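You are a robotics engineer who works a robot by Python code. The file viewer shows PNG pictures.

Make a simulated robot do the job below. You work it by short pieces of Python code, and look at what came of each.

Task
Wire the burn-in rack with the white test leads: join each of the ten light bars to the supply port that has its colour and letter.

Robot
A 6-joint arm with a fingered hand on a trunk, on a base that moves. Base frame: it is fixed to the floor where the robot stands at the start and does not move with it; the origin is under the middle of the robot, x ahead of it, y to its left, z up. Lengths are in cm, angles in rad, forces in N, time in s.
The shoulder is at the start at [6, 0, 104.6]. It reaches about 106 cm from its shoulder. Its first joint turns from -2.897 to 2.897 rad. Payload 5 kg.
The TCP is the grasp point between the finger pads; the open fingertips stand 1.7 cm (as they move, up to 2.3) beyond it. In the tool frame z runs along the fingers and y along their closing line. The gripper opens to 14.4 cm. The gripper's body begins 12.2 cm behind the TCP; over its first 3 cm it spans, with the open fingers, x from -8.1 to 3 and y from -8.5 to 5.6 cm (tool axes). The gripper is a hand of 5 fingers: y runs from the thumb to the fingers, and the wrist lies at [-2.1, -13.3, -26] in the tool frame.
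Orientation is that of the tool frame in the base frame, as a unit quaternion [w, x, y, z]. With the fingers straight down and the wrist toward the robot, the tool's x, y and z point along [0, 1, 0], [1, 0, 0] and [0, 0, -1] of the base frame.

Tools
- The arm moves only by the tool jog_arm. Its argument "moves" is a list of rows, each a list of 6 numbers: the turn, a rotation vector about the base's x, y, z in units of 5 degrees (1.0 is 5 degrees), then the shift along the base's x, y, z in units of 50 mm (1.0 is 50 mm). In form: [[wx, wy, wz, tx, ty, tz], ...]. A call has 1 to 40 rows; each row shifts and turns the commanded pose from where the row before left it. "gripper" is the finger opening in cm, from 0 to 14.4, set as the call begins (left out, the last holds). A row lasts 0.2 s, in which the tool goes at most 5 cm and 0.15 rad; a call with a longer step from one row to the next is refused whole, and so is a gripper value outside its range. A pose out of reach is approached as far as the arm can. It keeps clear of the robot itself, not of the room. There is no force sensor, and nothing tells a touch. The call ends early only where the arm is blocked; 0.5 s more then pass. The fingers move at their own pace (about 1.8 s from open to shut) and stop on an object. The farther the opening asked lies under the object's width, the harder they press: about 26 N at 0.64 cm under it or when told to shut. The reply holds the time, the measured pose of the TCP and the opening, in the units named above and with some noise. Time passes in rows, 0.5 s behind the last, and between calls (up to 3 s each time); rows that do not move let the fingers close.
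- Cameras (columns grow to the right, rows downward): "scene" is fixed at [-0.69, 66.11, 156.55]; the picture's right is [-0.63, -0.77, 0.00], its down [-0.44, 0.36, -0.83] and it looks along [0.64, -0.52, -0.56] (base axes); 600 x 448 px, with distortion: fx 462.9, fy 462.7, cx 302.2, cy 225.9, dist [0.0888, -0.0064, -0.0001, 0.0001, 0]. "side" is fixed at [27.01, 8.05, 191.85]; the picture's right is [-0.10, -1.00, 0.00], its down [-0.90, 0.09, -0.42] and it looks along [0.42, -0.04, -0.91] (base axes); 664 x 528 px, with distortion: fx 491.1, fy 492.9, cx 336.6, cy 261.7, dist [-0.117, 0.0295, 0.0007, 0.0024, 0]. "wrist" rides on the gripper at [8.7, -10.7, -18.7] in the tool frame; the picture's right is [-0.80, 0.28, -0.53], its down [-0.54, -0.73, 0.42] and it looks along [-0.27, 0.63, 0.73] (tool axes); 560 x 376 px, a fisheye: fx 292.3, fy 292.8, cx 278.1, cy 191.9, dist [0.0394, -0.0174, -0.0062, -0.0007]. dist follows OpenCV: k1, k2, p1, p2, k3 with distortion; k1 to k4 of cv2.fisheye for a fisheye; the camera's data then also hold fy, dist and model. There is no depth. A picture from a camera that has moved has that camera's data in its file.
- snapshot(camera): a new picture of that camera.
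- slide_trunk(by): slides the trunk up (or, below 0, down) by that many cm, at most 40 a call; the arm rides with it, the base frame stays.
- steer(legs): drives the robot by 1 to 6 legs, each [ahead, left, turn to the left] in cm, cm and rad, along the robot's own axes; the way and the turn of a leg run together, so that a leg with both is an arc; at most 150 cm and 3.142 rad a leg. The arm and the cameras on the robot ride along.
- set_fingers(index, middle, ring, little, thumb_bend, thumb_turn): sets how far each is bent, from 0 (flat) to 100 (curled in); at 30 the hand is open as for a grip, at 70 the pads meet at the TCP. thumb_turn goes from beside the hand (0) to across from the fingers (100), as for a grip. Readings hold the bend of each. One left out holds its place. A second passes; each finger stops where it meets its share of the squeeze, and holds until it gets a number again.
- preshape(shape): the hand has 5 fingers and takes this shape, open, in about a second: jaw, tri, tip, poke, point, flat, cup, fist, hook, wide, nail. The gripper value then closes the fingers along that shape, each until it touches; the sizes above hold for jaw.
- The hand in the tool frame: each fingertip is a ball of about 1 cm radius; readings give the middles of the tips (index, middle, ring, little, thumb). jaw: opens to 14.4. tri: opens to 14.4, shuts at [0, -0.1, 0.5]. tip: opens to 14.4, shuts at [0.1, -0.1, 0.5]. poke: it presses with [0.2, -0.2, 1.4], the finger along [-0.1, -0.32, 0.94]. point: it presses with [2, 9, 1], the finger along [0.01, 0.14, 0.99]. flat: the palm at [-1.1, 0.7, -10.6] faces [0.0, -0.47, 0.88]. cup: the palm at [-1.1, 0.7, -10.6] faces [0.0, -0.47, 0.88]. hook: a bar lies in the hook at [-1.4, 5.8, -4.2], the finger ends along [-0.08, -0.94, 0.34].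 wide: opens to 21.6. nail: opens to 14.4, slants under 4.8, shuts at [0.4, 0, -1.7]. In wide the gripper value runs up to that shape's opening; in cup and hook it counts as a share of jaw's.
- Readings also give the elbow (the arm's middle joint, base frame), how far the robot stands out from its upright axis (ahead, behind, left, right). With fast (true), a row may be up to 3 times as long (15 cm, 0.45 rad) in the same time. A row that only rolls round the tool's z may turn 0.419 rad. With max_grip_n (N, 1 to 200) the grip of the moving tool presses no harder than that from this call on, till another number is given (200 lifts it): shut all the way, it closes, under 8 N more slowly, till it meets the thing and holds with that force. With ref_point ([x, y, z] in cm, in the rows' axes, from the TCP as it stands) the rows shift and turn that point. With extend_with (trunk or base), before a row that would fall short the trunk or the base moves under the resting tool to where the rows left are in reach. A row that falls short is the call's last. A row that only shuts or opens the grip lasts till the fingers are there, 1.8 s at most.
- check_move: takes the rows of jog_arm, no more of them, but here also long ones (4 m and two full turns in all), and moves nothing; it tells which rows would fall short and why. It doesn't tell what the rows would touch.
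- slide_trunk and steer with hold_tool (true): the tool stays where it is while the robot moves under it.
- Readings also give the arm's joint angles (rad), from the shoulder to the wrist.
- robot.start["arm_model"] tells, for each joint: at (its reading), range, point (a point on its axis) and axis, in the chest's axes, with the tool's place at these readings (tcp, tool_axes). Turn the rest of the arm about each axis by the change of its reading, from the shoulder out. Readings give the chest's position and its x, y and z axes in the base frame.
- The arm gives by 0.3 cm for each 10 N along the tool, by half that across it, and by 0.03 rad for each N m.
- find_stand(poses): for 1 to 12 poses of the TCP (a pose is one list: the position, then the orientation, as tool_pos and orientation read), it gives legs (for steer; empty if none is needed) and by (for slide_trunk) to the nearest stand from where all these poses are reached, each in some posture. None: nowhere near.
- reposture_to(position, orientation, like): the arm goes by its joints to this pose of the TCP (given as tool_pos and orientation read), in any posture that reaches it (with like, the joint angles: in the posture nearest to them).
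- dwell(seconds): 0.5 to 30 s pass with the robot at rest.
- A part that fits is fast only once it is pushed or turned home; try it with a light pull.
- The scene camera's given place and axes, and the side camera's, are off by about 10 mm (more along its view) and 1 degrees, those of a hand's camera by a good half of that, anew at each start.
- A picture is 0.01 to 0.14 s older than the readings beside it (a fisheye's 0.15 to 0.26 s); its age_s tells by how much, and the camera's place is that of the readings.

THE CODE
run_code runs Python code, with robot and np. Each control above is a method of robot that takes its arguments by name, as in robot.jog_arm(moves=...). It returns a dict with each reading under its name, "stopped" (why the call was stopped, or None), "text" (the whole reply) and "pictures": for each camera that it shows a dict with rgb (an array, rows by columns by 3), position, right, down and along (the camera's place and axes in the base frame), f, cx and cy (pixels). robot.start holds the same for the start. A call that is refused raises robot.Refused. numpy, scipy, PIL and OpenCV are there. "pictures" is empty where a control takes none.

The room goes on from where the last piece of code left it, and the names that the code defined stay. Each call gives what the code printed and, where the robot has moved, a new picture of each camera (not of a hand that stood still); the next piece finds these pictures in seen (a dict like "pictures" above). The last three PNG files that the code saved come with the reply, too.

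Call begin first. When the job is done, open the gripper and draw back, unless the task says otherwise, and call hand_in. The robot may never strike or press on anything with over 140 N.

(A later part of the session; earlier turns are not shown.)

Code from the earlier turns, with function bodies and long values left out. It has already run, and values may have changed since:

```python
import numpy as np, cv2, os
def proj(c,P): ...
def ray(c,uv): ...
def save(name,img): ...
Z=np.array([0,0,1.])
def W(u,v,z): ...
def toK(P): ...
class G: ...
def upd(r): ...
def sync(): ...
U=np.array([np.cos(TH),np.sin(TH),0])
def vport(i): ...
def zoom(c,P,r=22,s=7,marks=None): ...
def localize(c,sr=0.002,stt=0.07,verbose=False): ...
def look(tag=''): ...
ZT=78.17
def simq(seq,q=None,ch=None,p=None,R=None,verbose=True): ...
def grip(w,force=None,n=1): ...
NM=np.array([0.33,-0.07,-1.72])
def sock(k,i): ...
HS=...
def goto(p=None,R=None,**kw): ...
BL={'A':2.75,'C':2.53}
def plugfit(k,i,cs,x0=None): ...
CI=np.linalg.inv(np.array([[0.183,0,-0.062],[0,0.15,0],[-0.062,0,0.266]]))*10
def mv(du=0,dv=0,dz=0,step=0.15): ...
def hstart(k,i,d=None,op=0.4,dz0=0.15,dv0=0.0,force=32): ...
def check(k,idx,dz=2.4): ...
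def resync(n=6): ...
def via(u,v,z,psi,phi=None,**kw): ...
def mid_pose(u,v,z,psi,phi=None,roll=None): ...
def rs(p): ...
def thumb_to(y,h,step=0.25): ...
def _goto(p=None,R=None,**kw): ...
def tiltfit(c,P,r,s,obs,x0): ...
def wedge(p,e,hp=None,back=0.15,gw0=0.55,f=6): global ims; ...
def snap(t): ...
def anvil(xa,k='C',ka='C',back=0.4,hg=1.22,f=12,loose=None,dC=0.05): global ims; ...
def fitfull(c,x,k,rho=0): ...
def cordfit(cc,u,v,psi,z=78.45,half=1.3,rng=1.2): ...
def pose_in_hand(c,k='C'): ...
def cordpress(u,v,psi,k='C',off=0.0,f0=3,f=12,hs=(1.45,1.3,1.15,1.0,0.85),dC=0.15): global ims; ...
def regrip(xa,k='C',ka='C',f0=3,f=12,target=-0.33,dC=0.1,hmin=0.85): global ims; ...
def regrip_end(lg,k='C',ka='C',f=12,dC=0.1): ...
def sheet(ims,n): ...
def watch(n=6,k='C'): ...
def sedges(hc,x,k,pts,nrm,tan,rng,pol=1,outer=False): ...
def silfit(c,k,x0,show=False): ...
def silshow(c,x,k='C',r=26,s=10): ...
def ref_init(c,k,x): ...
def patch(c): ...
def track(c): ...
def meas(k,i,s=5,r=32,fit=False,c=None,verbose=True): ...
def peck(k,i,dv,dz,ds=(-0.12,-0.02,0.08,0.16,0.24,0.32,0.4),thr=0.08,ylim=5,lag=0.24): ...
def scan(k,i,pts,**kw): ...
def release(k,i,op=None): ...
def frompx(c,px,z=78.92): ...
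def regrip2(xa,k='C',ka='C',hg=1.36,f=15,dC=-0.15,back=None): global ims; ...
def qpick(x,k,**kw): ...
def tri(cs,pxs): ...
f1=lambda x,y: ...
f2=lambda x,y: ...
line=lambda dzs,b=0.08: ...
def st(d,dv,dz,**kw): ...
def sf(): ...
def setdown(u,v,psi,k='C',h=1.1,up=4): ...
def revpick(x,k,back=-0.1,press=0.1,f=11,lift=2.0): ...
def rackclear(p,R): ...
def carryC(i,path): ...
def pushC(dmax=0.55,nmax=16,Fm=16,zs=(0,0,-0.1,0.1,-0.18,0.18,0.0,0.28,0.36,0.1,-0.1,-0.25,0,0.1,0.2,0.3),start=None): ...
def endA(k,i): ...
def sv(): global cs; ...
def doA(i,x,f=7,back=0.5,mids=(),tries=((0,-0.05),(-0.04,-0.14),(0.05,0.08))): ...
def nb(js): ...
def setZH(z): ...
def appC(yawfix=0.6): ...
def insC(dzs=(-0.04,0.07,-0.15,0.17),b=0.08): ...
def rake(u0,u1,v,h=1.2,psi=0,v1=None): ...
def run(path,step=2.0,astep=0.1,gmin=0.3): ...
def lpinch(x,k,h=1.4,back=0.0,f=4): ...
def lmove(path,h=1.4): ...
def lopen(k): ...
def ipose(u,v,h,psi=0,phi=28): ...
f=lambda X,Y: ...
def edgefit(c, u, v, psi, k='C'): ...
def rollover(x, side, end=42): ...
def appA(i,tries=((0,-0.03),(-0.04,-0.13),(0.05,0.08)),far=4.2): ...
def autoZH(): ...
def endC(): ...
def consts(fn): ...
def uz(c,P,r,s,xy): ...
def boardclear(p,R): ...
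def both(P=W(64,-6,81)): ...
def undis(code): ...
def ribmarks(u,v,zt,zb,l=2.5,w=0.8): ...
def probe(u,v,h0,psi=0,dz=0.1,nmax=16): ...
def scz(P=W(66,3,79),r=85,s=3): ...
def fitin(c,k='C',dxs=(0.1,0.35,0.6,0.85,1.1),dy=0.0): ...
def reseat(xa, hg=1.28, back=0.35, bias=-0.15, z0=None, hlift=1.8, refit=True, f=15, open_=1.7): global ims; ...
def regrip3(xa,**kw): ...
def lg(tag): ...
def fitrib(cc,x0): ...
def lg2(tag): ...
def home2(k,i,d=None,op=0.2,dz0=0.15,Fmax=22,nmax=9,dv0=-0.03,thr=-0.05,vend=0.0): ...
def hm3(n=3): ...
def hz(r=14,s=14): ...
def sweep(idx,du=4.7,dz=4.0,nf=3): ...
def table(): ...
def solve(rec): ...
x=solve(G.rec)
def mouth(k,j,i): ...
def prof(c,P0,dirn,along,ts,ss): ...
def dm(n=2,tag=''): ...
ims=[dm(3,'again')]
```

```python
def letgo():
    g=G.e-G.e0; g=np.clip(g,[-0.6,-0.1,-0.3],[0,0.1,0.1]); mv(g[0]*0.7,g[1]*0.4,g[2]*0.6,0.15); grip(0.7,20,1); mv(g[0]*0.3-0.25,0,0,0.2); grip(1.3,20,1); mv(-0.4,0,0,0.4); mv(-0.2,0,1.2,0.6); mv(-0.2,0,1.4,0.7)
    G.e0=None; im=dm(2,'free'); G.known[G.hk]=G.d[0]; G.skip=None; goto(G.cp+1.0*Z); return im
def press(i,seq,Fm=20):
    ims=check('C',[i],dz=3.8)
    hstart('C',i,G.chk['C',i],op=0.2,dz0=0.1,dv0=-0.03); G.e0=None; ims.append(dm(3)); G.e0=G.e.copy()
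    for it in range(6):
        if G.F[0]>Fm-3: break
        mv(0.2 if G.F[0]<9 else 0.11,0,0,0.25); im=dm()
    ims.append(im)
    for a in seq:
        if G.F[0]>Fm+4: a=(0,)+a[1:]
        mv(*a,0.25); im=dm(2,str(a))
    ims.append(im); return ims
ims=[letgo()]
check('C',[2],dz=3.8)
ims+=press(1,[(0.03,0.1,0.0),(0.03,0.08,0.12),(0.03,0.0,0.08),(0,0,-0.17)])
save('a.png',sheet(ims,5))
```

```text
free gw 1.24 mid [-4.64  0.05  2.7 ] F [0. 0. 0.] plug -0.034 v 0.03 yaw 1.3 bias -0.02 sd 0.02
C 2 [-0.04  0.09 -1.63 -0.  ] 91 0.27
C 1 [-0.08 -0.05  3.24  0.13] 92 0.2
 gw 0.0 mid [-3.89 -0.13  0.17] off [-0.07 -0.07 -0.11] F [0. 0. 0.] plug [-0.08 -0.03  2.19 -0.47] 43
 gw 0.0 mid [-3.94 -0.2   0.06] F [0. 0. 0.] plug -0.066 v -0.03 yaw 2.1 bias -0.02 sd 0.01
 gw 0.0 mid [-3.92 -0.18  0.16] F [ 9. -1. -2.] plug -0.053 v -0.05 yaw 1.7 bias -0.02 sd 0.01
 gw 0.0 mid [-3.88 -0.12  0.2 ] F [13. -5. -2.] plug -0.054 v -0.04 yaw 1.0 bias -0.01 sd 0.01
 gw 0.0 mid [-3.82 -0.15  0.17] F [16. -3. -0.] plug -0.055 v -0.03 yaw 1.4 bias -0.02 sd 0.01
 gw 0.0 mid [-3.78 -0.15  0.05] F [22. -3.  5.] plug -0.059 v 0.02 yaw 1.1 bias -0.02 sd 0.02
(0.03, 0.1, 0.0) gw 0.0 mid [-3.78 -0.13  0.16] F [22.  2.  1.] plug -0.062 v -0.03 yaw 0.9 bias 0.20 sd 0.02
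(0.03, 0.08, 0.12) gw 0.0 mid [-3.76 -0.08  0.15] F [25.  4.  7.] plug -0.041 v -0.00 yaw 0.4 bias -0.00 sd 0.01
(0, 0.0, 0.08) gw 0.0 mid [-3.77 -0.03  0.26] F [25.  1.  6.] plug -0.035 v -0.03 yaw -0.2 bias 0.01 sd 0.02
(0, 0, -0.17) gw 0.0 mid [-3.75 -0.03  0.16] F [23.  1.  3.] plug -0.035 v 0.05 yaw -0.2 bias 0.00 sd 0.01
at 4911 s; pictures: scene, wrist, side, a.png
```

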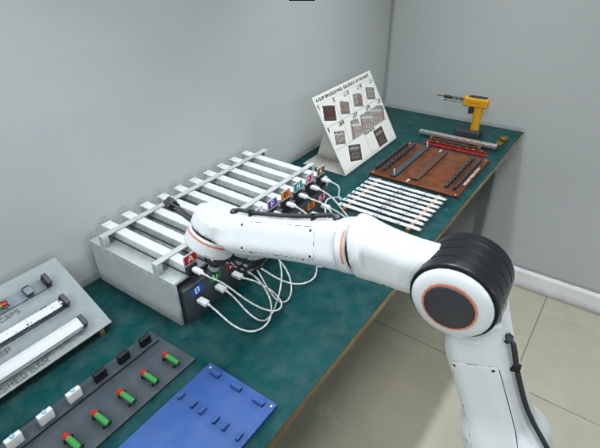

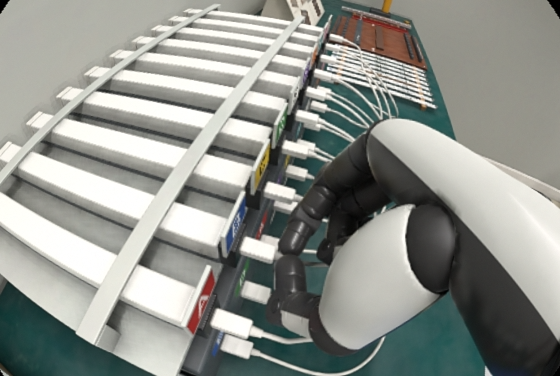

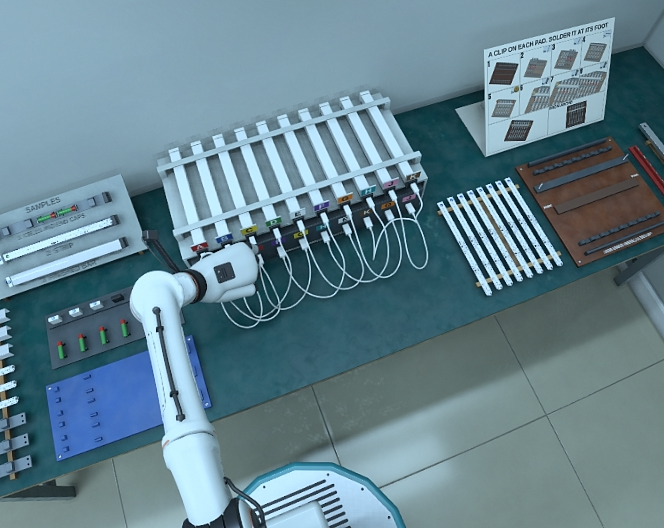

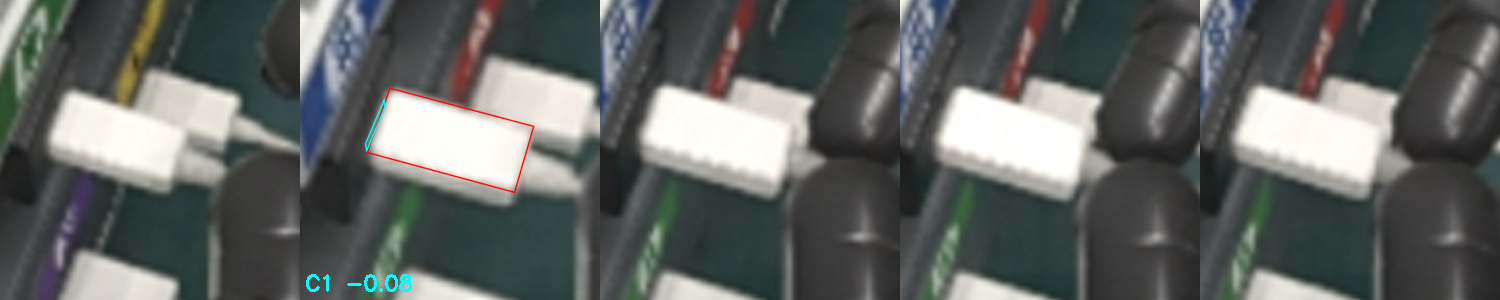

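```python
ims=[letgo()]
via(79,vport(1),97,0,step=2); via(79,vport(9),97,0,step=3)
seq=[(0.03,0.0,0.12),(0.03,0.0,0.08),(0,0,-0.17)]
ims+=press(9,seq)[-1:]
save('a.png',sheet(ims,5))
```

```text
free gw 1.14 mid [-4.81  0.07  2.72] F [0. 0. 0.] plug -0.017 v -0.01 yaw 0.5 bias -0.01 sd 0.01
C 9 [-0.07  0.02  1.06  0.5 ] 95 0.17
 gw 0.0 mid [-3.89 -0.16  0.26] off [-0.04 -0.05 -0.17] F [0. 0. 0.] plug [-0.06  0.03  0.39 -0.84] 48
 gw 0.0 mid [-3.92 -0.21  0.08] F [0. 0. 0.] plug -0.056 v 0.03 yaw 0.3 bias -0.00 sd 0.02
 gw 0.0 mid [-3.88 -0.26  0.17] F [ 8.  3. -2.] plug -0.048 v 0.00 yaw 1.8 bias -0.02 sd 0.02
 gw 0.0 mid [-3.84 -0.28  0.12] F [18.  4.  3.] plug -0.053 v 0.01 yaw 1.7 bias -0.01 sd 0.02
(0.03, 0.0, 0.12) gw 0.0 mid [-3.82 -0.28  0.28] F [19.  5.  2.] plug -0.044 v -0.06 yaw 2.5 bias -0.02 sd 0.02
(0.03, 0.0, 0.08) gw 0.0 mid [-3.82 -0.27  0.29] F [21.  4.  5.] plug -0.038 v -0.04 yaw 2.5 bias -0.02 sd 0.01
(0, 0, -0.17) gw 0.0 mid [-3.82 -0.3   0.32] F [18.  6. -3.] plug -0.045 v -0.06 yaw 2.5 bias -0.00 sd 0.02
at 4931 s; pictures: scene, wrist, side, a.png
```

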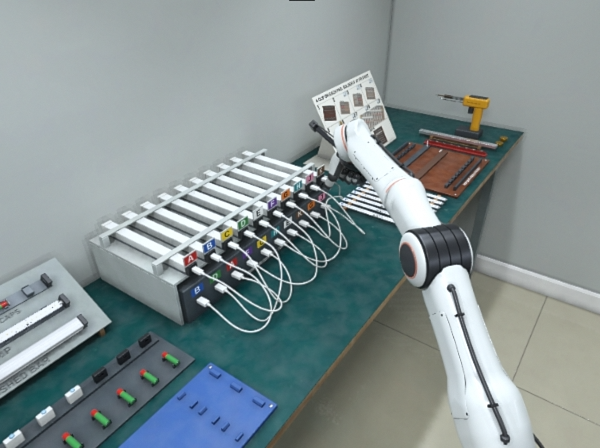

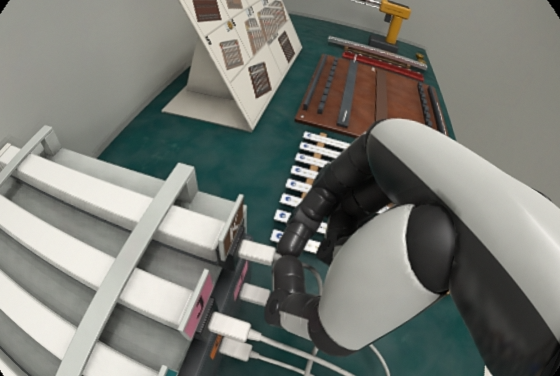

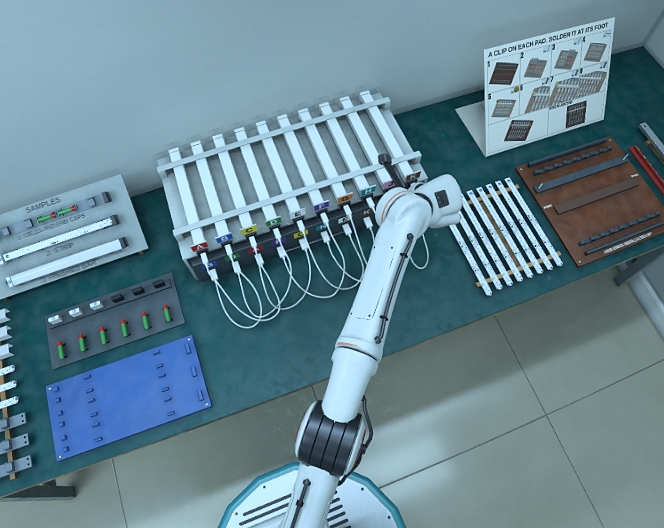

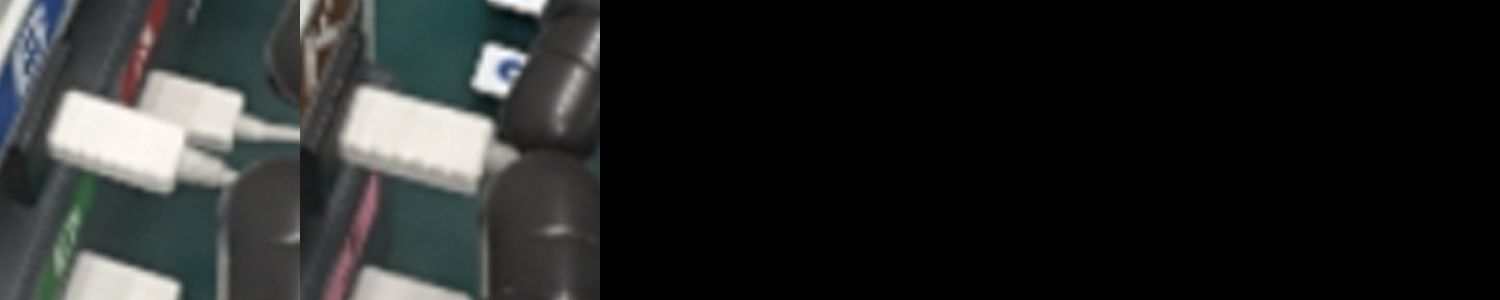

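```python
for a in [(0.04,0.1,-0.03),(0.02,0.08,-0.03)]:
    mv(*a,0.2); dm(2,str(a))
ims=[letgo()]
ims+=press(8,seq)[-1:]
save('a.png',sheet(ims,5))
```

```text
(0.04, 0.1, -0.03) gw 0.0 mid [-3.8  -0.29  0.22] F [20. 12. -1.] plug -0.028 v -0.02 yaw 1.9 bias -0.01 sd 0.01
(0.02, 0.08, -0.03) gw 0.0 mid [-3.79 -0.26  0.19] F [21. 15. -0.] plug -0.026 v 0.01 yaw 1.6 bias -0.01 sd 0.02
free gw 1.14 mid [-4.78 -0.05  2.68] F [0. 0. 0.] plug -0.035 v 0.00 yaw 0.7 bias -0.02 sd 0.02
C 8 [-0.06  0.05 -1.2   0.75] 86 0.24
 gw 0.0 mid [-3.79 -0.01  0.36] off [-0.14 -0.06 -0.18] F [0. 0. 0.] plug [-0.06 -0.03  2.16 -2.23] 38
 gw 0.0 mid [-3.93 -0.08  0.17] F [0. 0. 0.] plug -0.064 v -0.02 yaw 1.9 bias 0.00 sd 0.01
 gw 0.0 mid [-3.89 -0.05  0.15] F [10. -2.  3.] plug -0.049 v 0.00 yaw 1.8 bias -0.02 sd 0.01
 gw 0.0 mid [-3.85 -0.09  0.16] F [14.  1.  4.] plug -0.056 v 0.00 yaw 1.9 bias -0.02 sd 0.01
 gw 0.0 mid [-3.84 -0.13  0.18] F [19.  4.  4.] plug -0.054 v -0.04 yaw 2.8 bias -0.02 sd 0.01
(0.03, 0.0, 0.12) gw 0.0 mid [-3.83 -0.14  0.24] F [22.  5.  7.] plug -0.045 v -0.06 yaw 3.5 bias -0.02 sd 0.01
(0.03, 0.0, 0.08) gw 0.0 mid [-3.83 -0.13  0.32] F [23.  4.  7.] plug -0.038 v -0.08 yaw 3.4 bias -0.03 sd 0.01
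(0, 0, -0.17) gw 0.0 mid [-3.8  -0.15  0.27] F [20.  5.  2.] plug -0.035 v -0.04 yaw 3.9 bias -0.01 sd 0.01
at 4946 s; pictures: scene, wrist, side, a.png
```

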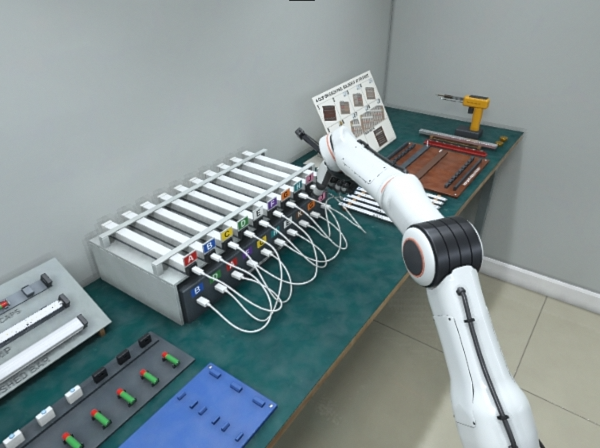

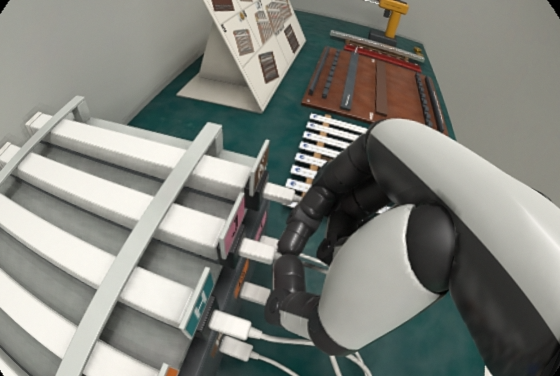

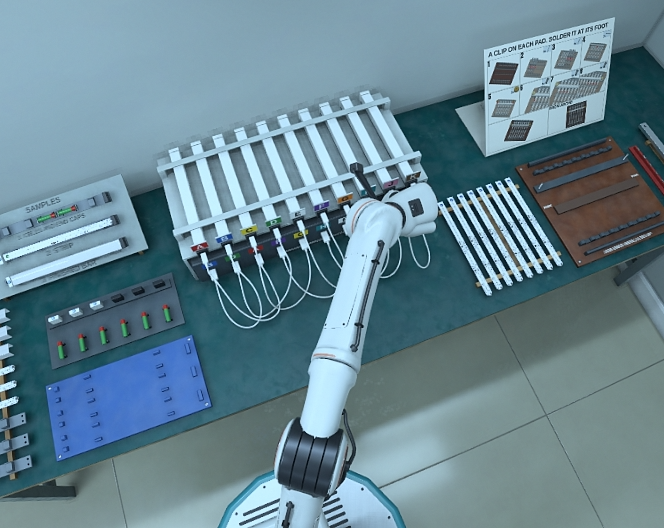

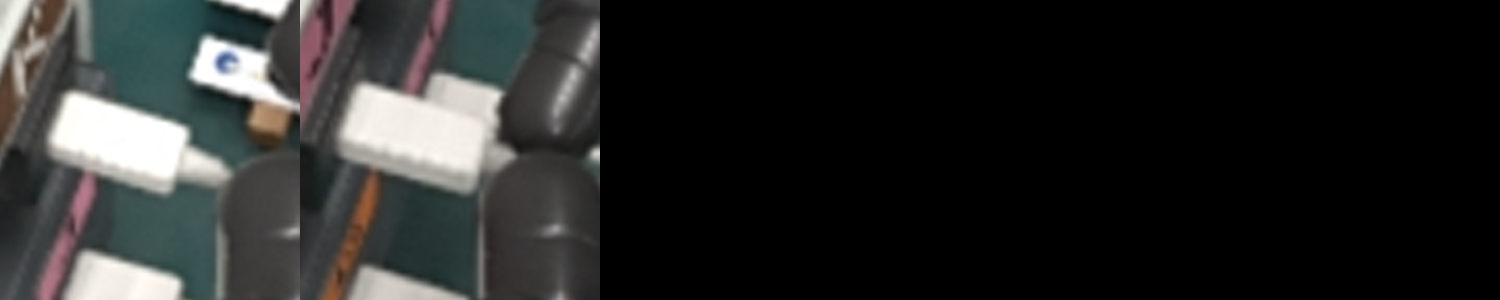

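```python
for a in [(0.03,0.08,-0.07),(0.02,0.06,-0.05)]:
    mv(*a,0.2); dm(2,str(a))
ims=[letgo()]
via(79,vport(8),96.6,0,step=2); via(79,vport(5),96.6,0,step=2)
ims+=press(5,[(0.03,0.0,0.1),(0.03,0.05,0.08),(0,0,-0.18),(0,0,-0.1)])[-1:]
save('a.png',sheet(ims,5))
```

```text
(0.03, 0.08, -0.07) gw 0.0 mid [-3.8  -0.15  0.24] F [21. 10.  1.] plug -0.040 v -0.05 yaw 3.8 bias -0.01 sd 0.00
(0.02, 0.06, -0.05) gw 0.0 mid [-3.79 -0.14  0.13] F [22. 13.  3.] plug -0.052 v 0.01 yaw 3.4 bias 0.00 sd 0.01
free gw 1.21 mid [-4.74  0.18  2.79] F [0. 0. 0.] plug -0.041 v -0.01 yaw 1.4 bias -0.01 sd 0.01
C 5 [-0.05  0.07 -2.11  1.22] 83 0.27
 gw 0.0 mid [-4.03 -0.02  0.27] off [-0.01  0.01 -0.07] F [0. 0. 0.] plug [-0.06  0.04 -0.59 -1.27] 43
 gw 0.0 mid [-4.05 -0.01  0.2 ] F [0. 0. 0.] plug -0.070 v 0.05 yaw -0.8 bias 0.01 sd 0.01
 gw 0.0 mid [-4.05 -0.03  0.11] F [13.  1.  6.] plug -0.076 v 0.10 yaw -1.0 bias 0.01 sd 0.01
 gw 0.0 mid [-4.   -0.03  0.14] F [16.  1.  6.] plug -0.074 v 0.09 yaw -1.1 bias 0.00 sd 0.01
 gw 0.0 mid [-3.97  0.01  0.06] F [22. -1. 10.] plug -0.088 v 0.11 yaw -1.3 bias 0.01 sd 0.02
(0.03, 0.0, 0.1) gw 0.0 mid [-3.96 -0.02  0.22] F [22.  0.  8.] plug -0.055 v 0.04 yaw -0.4 bias -0.00 sd 0.01
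(0.03, 0.05, 0.08) gw 0.0 mid [-3.94  0.18  0.39] F [22. -9.  5.] plug -0.045 v 0.16 yaw 0.8 bias 0.17 sd 0.02
(0, 0, -0.18) gw 0.0 mid [-3.88 -0.    0.28] F [18.  3.  1.] plug -0.057 v 0.02 yaw 0.8 bias 0.01 sd 0.01
(0, 0, -0.1) gw 0.0 mid [-3.86 -0.02  0.14] F [17.  4.  3.] plug -0.048 v 0.07 yaw 0.5 bias -0.01 sd 0.02
at 4965 s; pictures: scene, wrist, side, a.png
```

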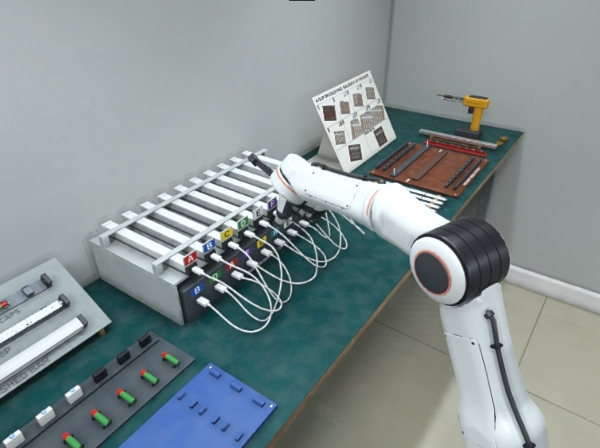

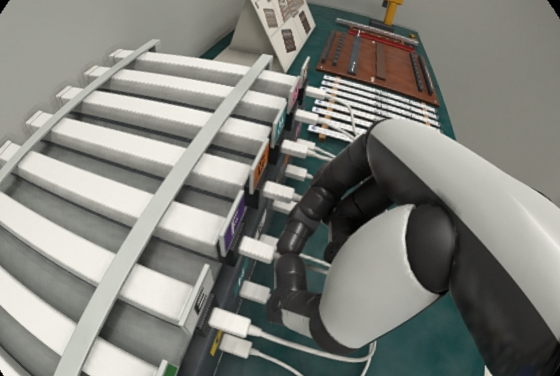

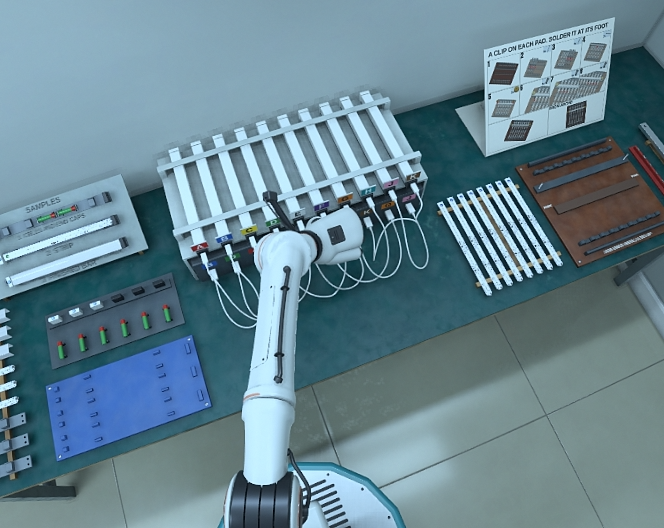

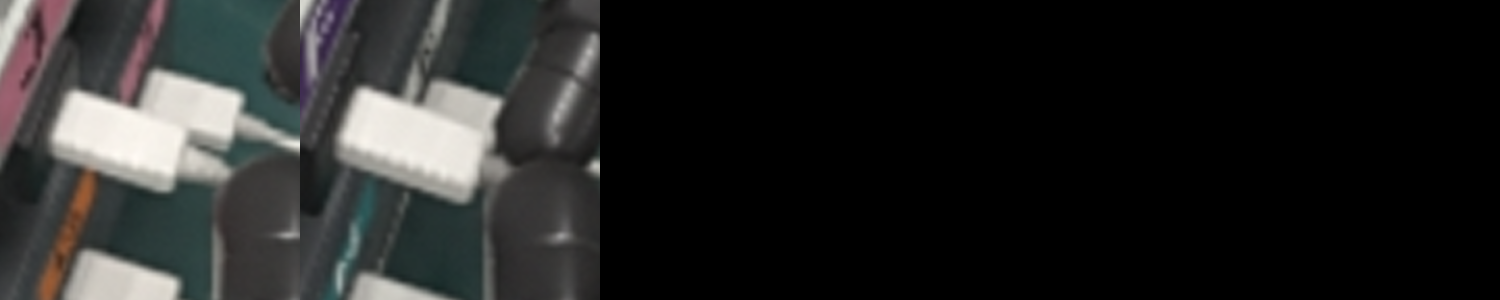

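```python
for a in [(0.08,0.0,0.08),(0.02,0.0,0.0)]:
    mv(*a,0.2); dm(2,str(a))
ims=[letgo()]
via(76,vport(5),100,0,step=2)
print(NM)
print(HS)
```

```text
(0.08, 0.0, 0.08) gw 0.0 mid [-3.89 -0.03  0.23] F [23.  5.  3.] plug -0.061 v -0.01 yaw 0.1 bias 0.05 sd 0.02
(0.02, 0.0, 0.0) gw 0.0 mid [-3.88 -0.    0.2 ] F [24.  3.  5.] plug -0.058 v 0.04 yaw 0.2 bias -0.00 sd 0.01
free gw 1.09 mid [-4.98 -0.    2.74] F [0. 0. 0.] plug -0.031 v -0.03 yaw -0.2 bias 0.01 sd 0.01
[ 0.33 -0.07 -1.72]
[[  0.4    2.    -1.6    0.95]
 [  0.5    4.5   -2.     1.  ]
 [  0.8    6.7   -5.     1.1 ]
 [  0.9    5.9   -8.     1.1 ]
 [  1.     5.   -11.     1.4 ]
 [  0.3   -2.1   -1.8    1.05]
 [  0.3   -5.4   -2.7    1.15]
 [  0.3   -6.5   -7.5    1.6 ]
 [  1.    -5.5  -11.     2.2 ]
 [ -1.4    4.3   -4.6    1.1 ]
 [ -1.3    0.6   -4.4    1.  ]
 [ -3.8    3.8   -5.5    1.1 ]
 [ -3.6    0.3   -5.4    1.  ]
 [ -6.     2.8   -6.7    1.1 ]
 [ -6.8    2.   -11.5    1.4 ]
 [ -2.     0.   -13.     3.5 ]
 [ -5.5   -3.   -14.5    2.5 ]
 [ -2.    -5.   -16.     3.3 ]
 [ -2.    -9.   -20.5    3.5 ]
 [ -2.1  -13.3  -26.     5.  ]
 [  9.7  -11.   -19.4    2.1 ]]
at 4973 s; pictures: scene, wrist, side
```

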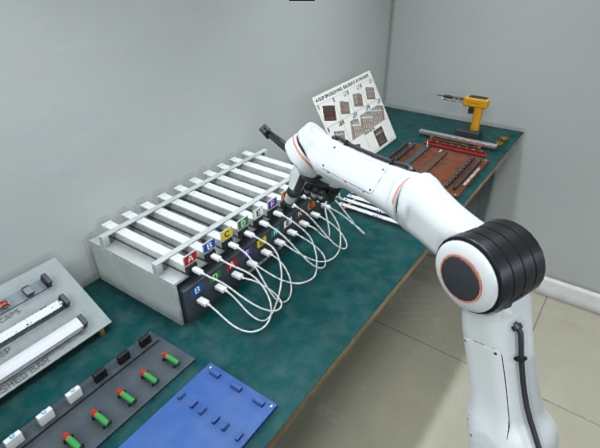

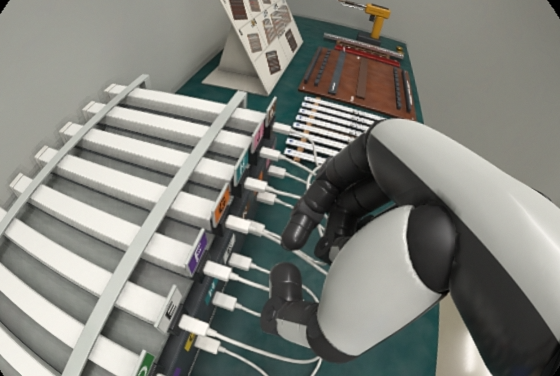

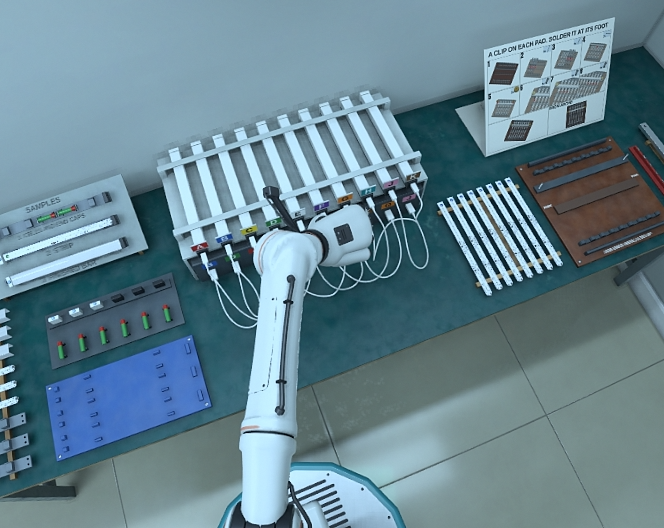

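```python
via(66,vport(5),101,0,step=2)
seqp=[mid_pose(62,-22,99,40,10),mid_pose(62,-36,98,60,10),mid_pose(62,-46,97,70,10)]
print(simq(seqp))
```

```text
[ 62.025 -22.071  97.249] [ 0.784  0.06   0.     1.567 -0.172  0.997 -0.132] E 0.00 marg 0.86 q6min 0.89 wrist [ 48.433 -16.114 122.489]
[ 62.047 -36.058  96.249] [ 1.025  0.505  0.     1.     0.077  1.345 -0.884] E 0.00 marg 0.96 q6min 1.03 wrist [ 47.238 -35.109 121.489]
[ 62.057 -46.049  95.249] [ 1.121  1.009  0.     0.205 -0.006  1.764 -1.151] E 2.36 marg 0.17 q6min 1.44 wrist [ 47.307 -47.686 120.489]
False
at 4975 s; pictures: scene, wrist, side
```

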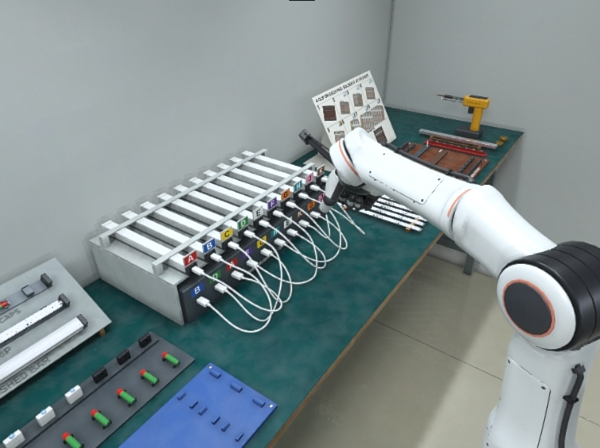

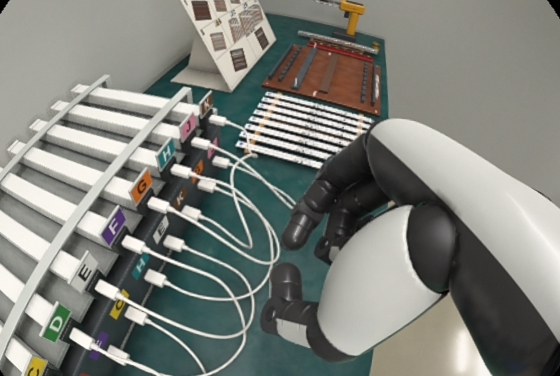

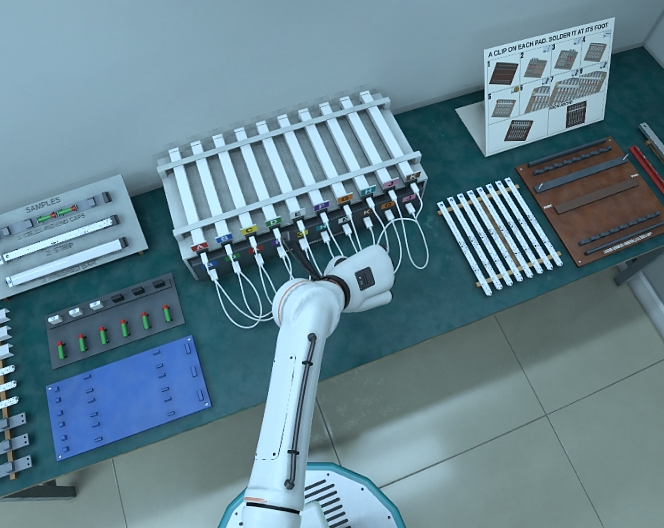

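```python
c_a=localize(look())
r=upd(robot.steer(legs=[[0,-22,0]],hold_tool=True)); print(r['stopped'],r['robot x, y, heading'] if 'robot x, y, heading' in r else r['text'][-500:])
sync(); resync()
ok=simq(seqp); print(ok)
vs=[c_a]
if ok:
    for p,R in seqp:
        goto(p,R,step=2.5,astep=0.1); robot.dwell(seconds=0.5); vs.append(localize(look()))
    save('a.png',sheet([cv2.resize(c['rgb'],None,fx=1.5,fy=1.5,interpolation=cv2.INTER_CUBIC) for c in vs],2))
```

```text
None [9.67, -3.19, 0.286]
resync [0. 0. 0.] [-0. -0.  0.] sd [0.    0.005 0.   ]
[ 62.025 -22.071  97.249] [ 0.332 -0.273  0.     1.904 -0.545  1.041  0.446] E 0.00 marg 0.64 q6min 1.04 wrist [ 48.433 -16.114 122.489]
[ 62.047 -36.058  96.249] [ 0.764 -0.029  0.     1.693  0.069  1.042 -0.575] E 0.00 marg 0.68 q6min 0.97 wrist [ 47.238 -35.109 121.489]
[ 62.057 -46.049  95.249] [ 0.938  0.242  0.     1.397  0.181  1.251 -1.009] E 0.00 marg 0.93 q6min 1.08 wrist [ 47.307 -47.686 120.489]
True
at 4989 s; pictures: scene, wrist, side, a.png
```

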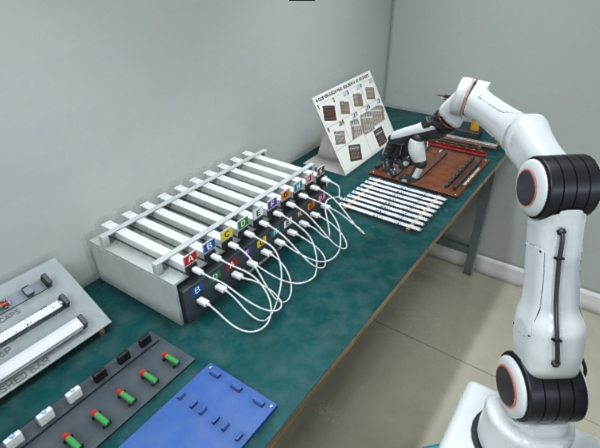

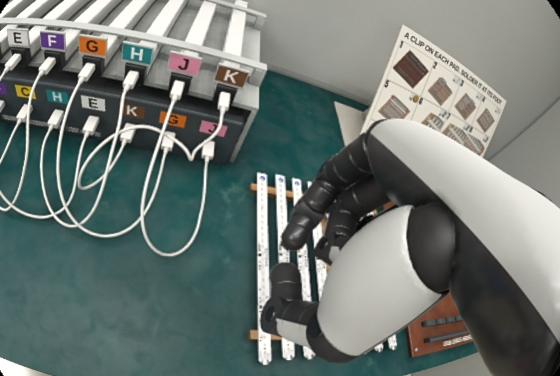

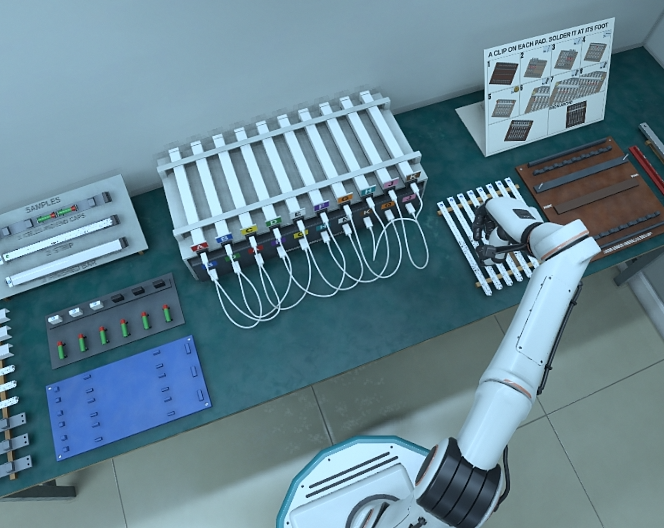

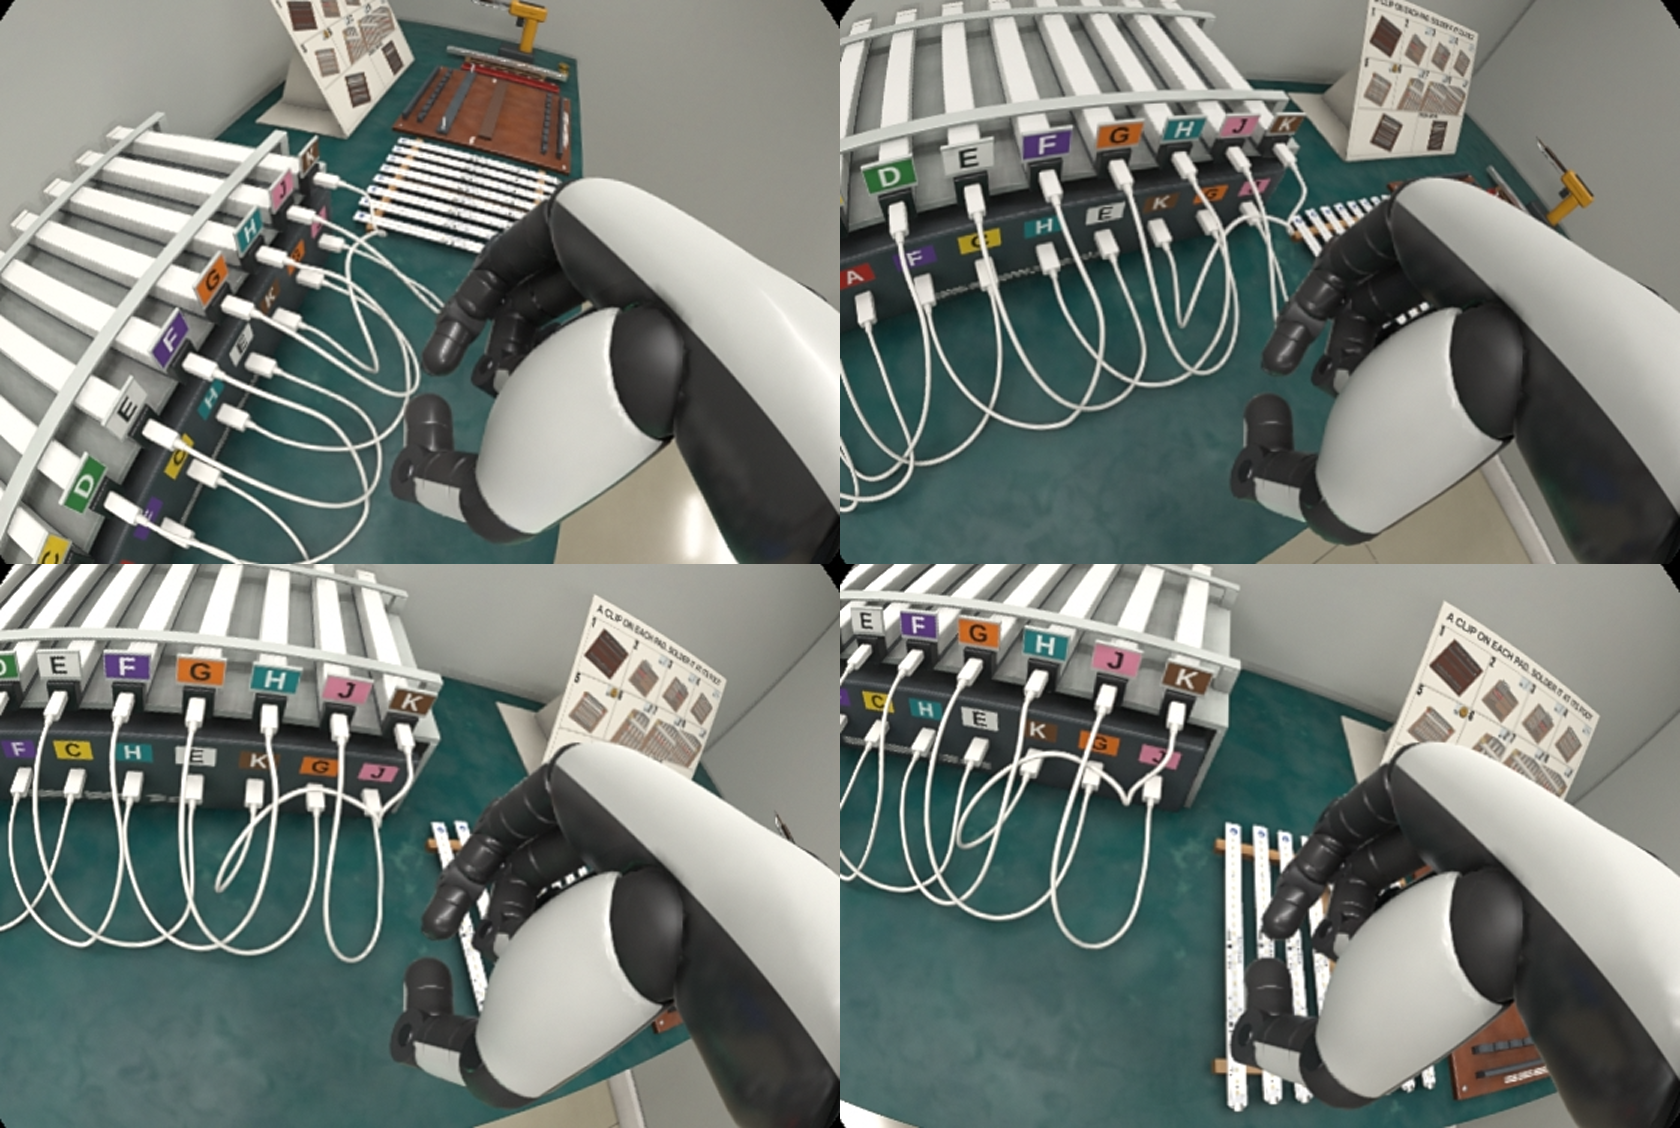

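```python
def cg(c,x0,y0,w,h,s):
    im=cv2.resize(c['rgb'][y0:y0+h,x0:x0+w],None,fx=s,fy=s,interpolation=cv2.INTER_CUBIC).copy()
    for x in range((x0//20+1)*20,x0+w,20): cv2.line(im,(int((x-x0+.5)*s),0),(int((x-x0+.5)*s),8),(255,255,0),1); cv2.putText(im,str(x),(int((x-x0)*s)-14,22),0,0.45,(255,255,0),1)
    for y in range((y0//20+1)*20,y0+h,20): cv2.line(im,(0,int((y-y0+.5)*s)),(8,int((y-y0+.5)*s)),(255,255,0),1); cv2.putText(im,str(y),(10,int((y-y0)*s)+6),0,0.45,(255,255,0),1)
    return im
BX=[(130,100,180,180),(150,80,180,180),(110,85,180,180),(55,75,180,180)]
save('a.png',sheet([cg(c,*b,4) for c,b in zip(vs,BX)],2)); print([(toK(c['position']).round(1),c['n']) for c in vs])
```

```text
[(array([ 66.3,  -7.5, 119.8]), 115), (array([ 59.9, -10.5, 117. ]), 148), (array([ 56.2, -25.9, 115.9]), 156), (array([ 54.7, -37.1, 115.1]), 149)]
at 4989 s; pictures: a.png
```

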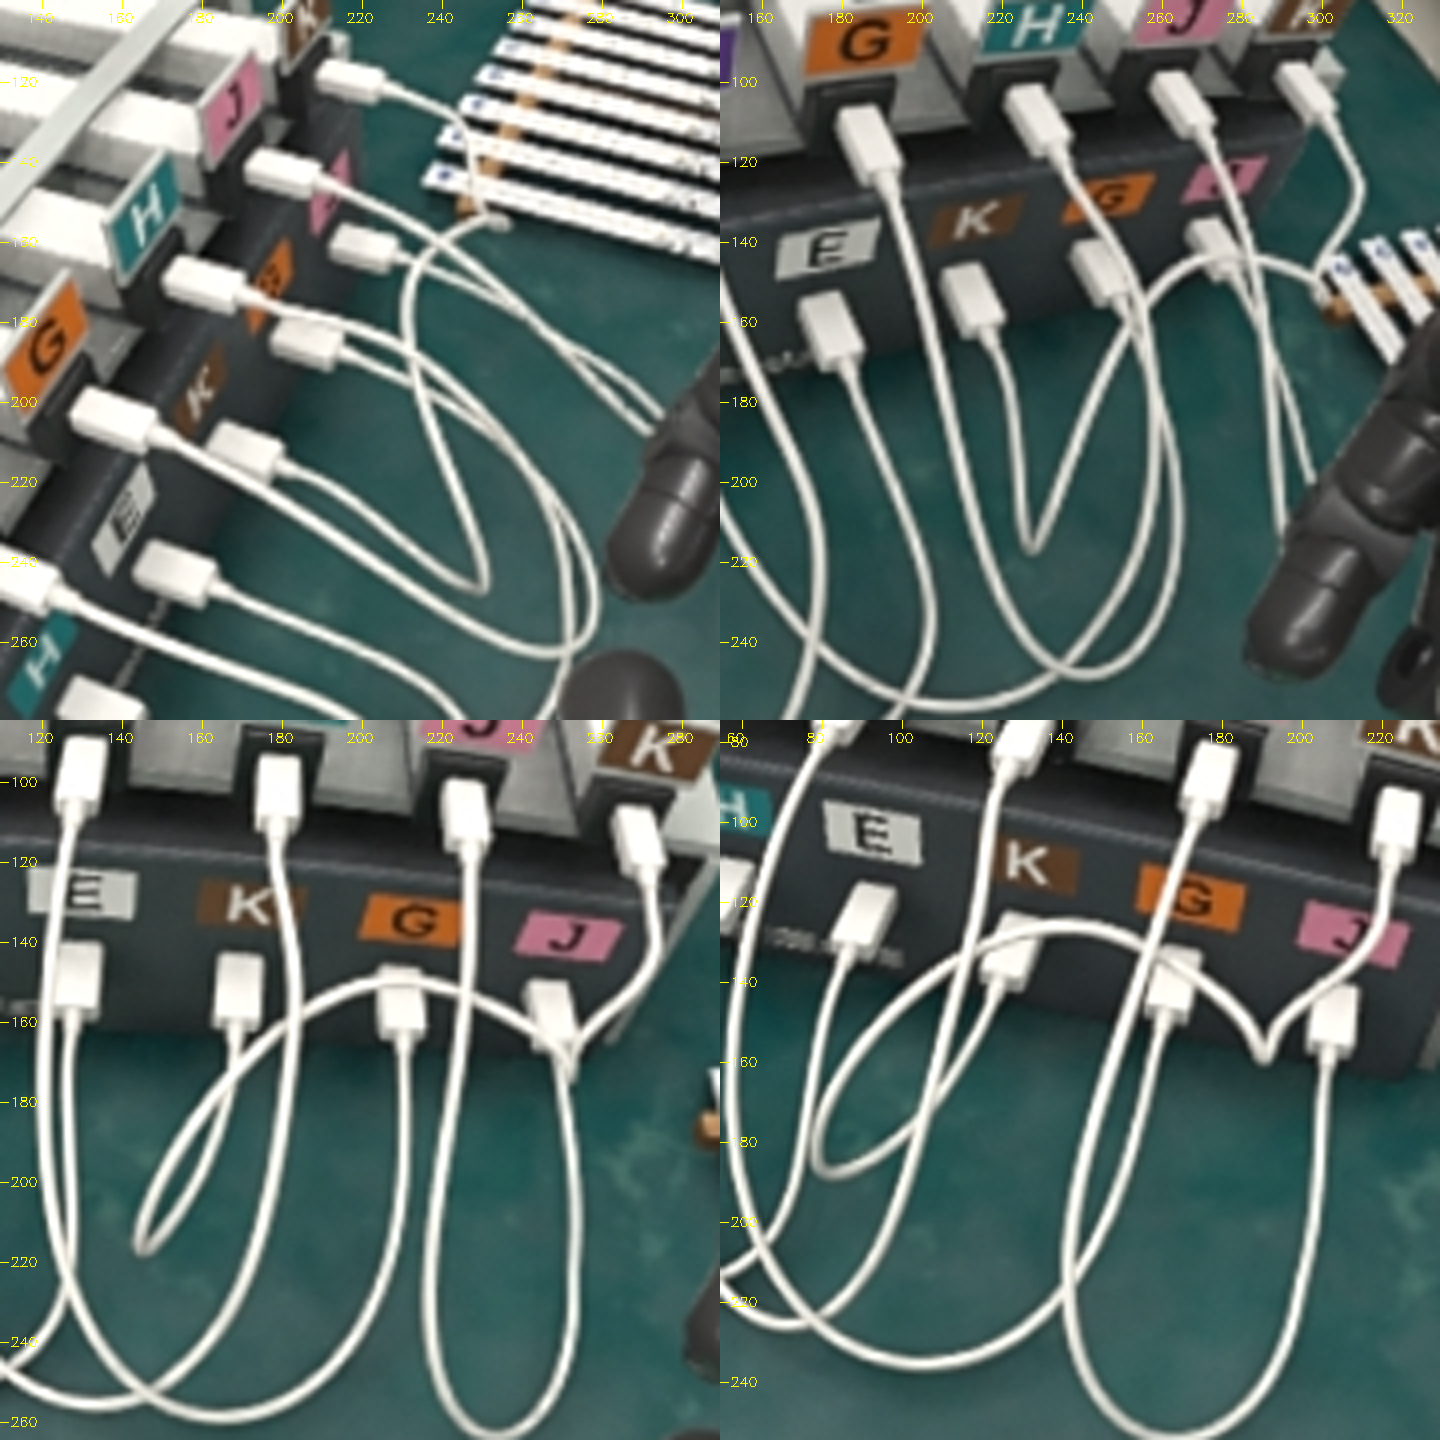

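```python
PL={'K':[[(385,88),(430,105),(465,130),(475,180),(480,212),(505,225),(490,218),(450,232),(415,265),(408,320),(420,390),(455,480),(485,570),(478,592),(440,570),(380,515),(330,482),(285,462)],
[(1325,115),(1350,160),(1360,195),(1340,240),(1320,270),(1328,300),(1310,278),(1260,258),(1200,260),(1150,300),(1105,380),(1065,480),(1040,540),(1030,548),(1020,500),(1012,400),(992,335)],
[(645,875),(655,940),(640,985),(590,1030),(572,1060),(570,1078),(555,1045),(490,1005),(410,982),(340,998),(270,1045),(200,1120),(155,1200),(140,1250),(165,1230),(210,1160),(232,1080),(237,1025)],
[(1392,862),(1385,915),(1360,965),(1300,1005),(1275,1030),(1265,1058),(1235,1010),(1160,950),(1070,925),(980,948),(900,1010),(840,1090),(817,1150),(835,1175),(890,1150),(950,1070),(998,990)]],
'H':[[(245,293),(320,320),(400,348),(450,385),(510,450),(555,520),(570,600),(568,660),(550,715)],[(1060,160),(1110,235),(1140,300),(1155,380),(1155,480),(1135,570),(1090,640),(1030,690),(960,707),(880,690),(810,640),(750,560)],[(277,835),(288,930),(295,1020),(290,1130),(270,1250),(225,1345),(160,1390)],[(1003,780),(985,870),(965,990),(935,1120),(895,1240),(840,1305),(780,1325),(730,1305)]],
'J':[[(320,183),(400,218),(470,265),(560,345),(650,430)],[(1205,135),(1240,220),(1265,320),(1280,440),(1285,545)],[(470,850),(468,960),(455,1080),(435,1200),(428,1310)],[(1197,820),(1160,920),(1120,1030),(1080,1160),(1067,1280),(1095,1390),(1170,1438)]],
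'G':[[(160,433),(260,490),(400,575),(500,640),(550,655),(590,630)],[(885,180),(915,290),(945,430),(975,550),(1020,640),(1080,675)],[(70,815),(55,920),(45,1050),(48,1180),(70,1290),(130,1380)],[(820,745),(775,830),(745,950),(735,1080),(742,1200),(800,1310),(920,1365)]]}
def topx(v,pts):
    p=np.array(pts,float)-[720*(v%2),720*(v//2)]; return (p+0.5)/4-0.5+BX[v][:2]
def dpoly(q,P):
    a=P[:-1][None]; b=P[1:][None]; t=np.clip(((q[:,None]-a)*(b-a)).sum(2)/((b-a)**2).sum(2),0,1); return np.linalg.norm(q[:,None]-a-t[...,None]*(b-a),axis=2).min(1)
G.cords={}
for nm,L in PL.items():
    out=[]
    for px in topx(2,L[2]):
        d=ray(vs[2],[px])[0]; ts=np.arange(25,52,0.05); P=vs[2]['position']+ts[:,None]*d; ok=(P[:,2]>ZT)&(P[:,2]<94)&(toK(P)[:,0]<82)
        e=sum(np.minimum(dpoly(proj(vs[v],P),topx(v,L[v])),8)**2 for v in (0,1,3))+1e3*~ok; j=np.argmin(e); out.append(np.r_[toK(P[j]),np.sqrt(e[j]/3)])
    G.cords[nm]=np.array(out); print(nm); print(G.cords[nm].round(1))
```

```text
K
[[ 81.3 -40.7  92.2   0.8]
 [ 79.  -40.8  91.7   0.4]
 [ 77.7 -40.3  91.    0.2]
 [ 76.7 -38.9  89.8   0.4]
 [ 76.  -38.5  89.2   0.2]
 [ 75.4 -38.3  89.2   0.7]
 [ 75.8 -37.5  90.1   0.8]
 [ 76.7 -35.5  90.6   0.1]
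 [ 77.  -33.1  91.    0.4]
 [ 76.4 -31.1  90.8   0.3]
 [ 75.2 -29.2  90.    0.5]
 [ 73.6 -27.5  88.7   0.8]
 [ 72.3 -26.3  86.6   0.3]
 [ 72.  -25.9  84.    1. ]
 [ 73.2 -26.7  83.1   0.1]
 [ 76.  -28.1  82.6   1.5]
 [ 74.4 -28.3  89.5   0.2]
 [ 80.9 -28.9  83.4   1.6]]
H
[[ 80.9 -29.1  92.3   0.8]
 [ 78.  -29.5  91.7   0.7]
 [ 75.6 -29.8  90.7   0.4]
 [ 73.4 -29.9  88.7   0.9]
 [ 71.1 -29.6  86.    2. ]
 [ 69.3 -28.4  83.3   2.8]
 [ 68.6 -26.5  81.4   1.3]]
J
[[ 81.3 -34.9  92.3   1.6]
 [ 77.6 -34.7  91.5   0.3]
 [ 74.4 -34.4  90.1   0.6]
 [ 71.6 -34.   88.3   0.6]
 [ 69.3 -34.   85.9   0.5]]
G
[[ 81.  -23.2  92.4   0.8]
 [ 78.  -23.1  91.3   1. ]
 [ 75.1 -23.1  89.5   1. ]
 [ 72.4 -23.3  87.2   1.3]
 [ 70.3 -23.9  84.9   0.4]
 [ 68.5 -25.6  82.6   0.7]]
at 4989 s; pictures: none, as the robot has not moved
```

```python
print(G.last['bend'],G.last['fingertips'])
r=upd(robot.set_fingers(index=0,middle=100,ring=100,little=100)); r=upd(robot.dwell(seconds=1.5))
print(r['bend'],r['fingertips'],r['shape'],r['grip_width'])
print(robot.start.keys())
```

```text
[73.0, 93.0, 95.0, 96.0, 51.0, 100.0] [[0.45, 1.59, -1.52], [-1.25, -0.47, -6.74], [-3.5, -1.09, -7.86], [-5.05, -1.23, -8.83], [0.31, -1.8, -1.82]]
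[30.0, 100.0, 100.0, 100.0, 51.0, 100.0] [[1.35, 8.98, -0.92], [-1.36, -0.98, -8.14], [-3.56, -1.36, -8.81], [-5.16, -1.3, -9.52], [0.31, -1.8, -1.82]] fingers 9.37
dict_keys(['stopped', 'text', 't', 'tool_pos', 'orientation', 'grip_width', 'shape', 'bend', 'fingertips', 'joint angles', 'elbow', 'trunk travel left (down, up)', 'robot x, y, heading', 'stands out', 'chest position', 'chest axes', 'pictures', 'arm_model'])
at 4992 s; pictures: scene, wrist, side
```

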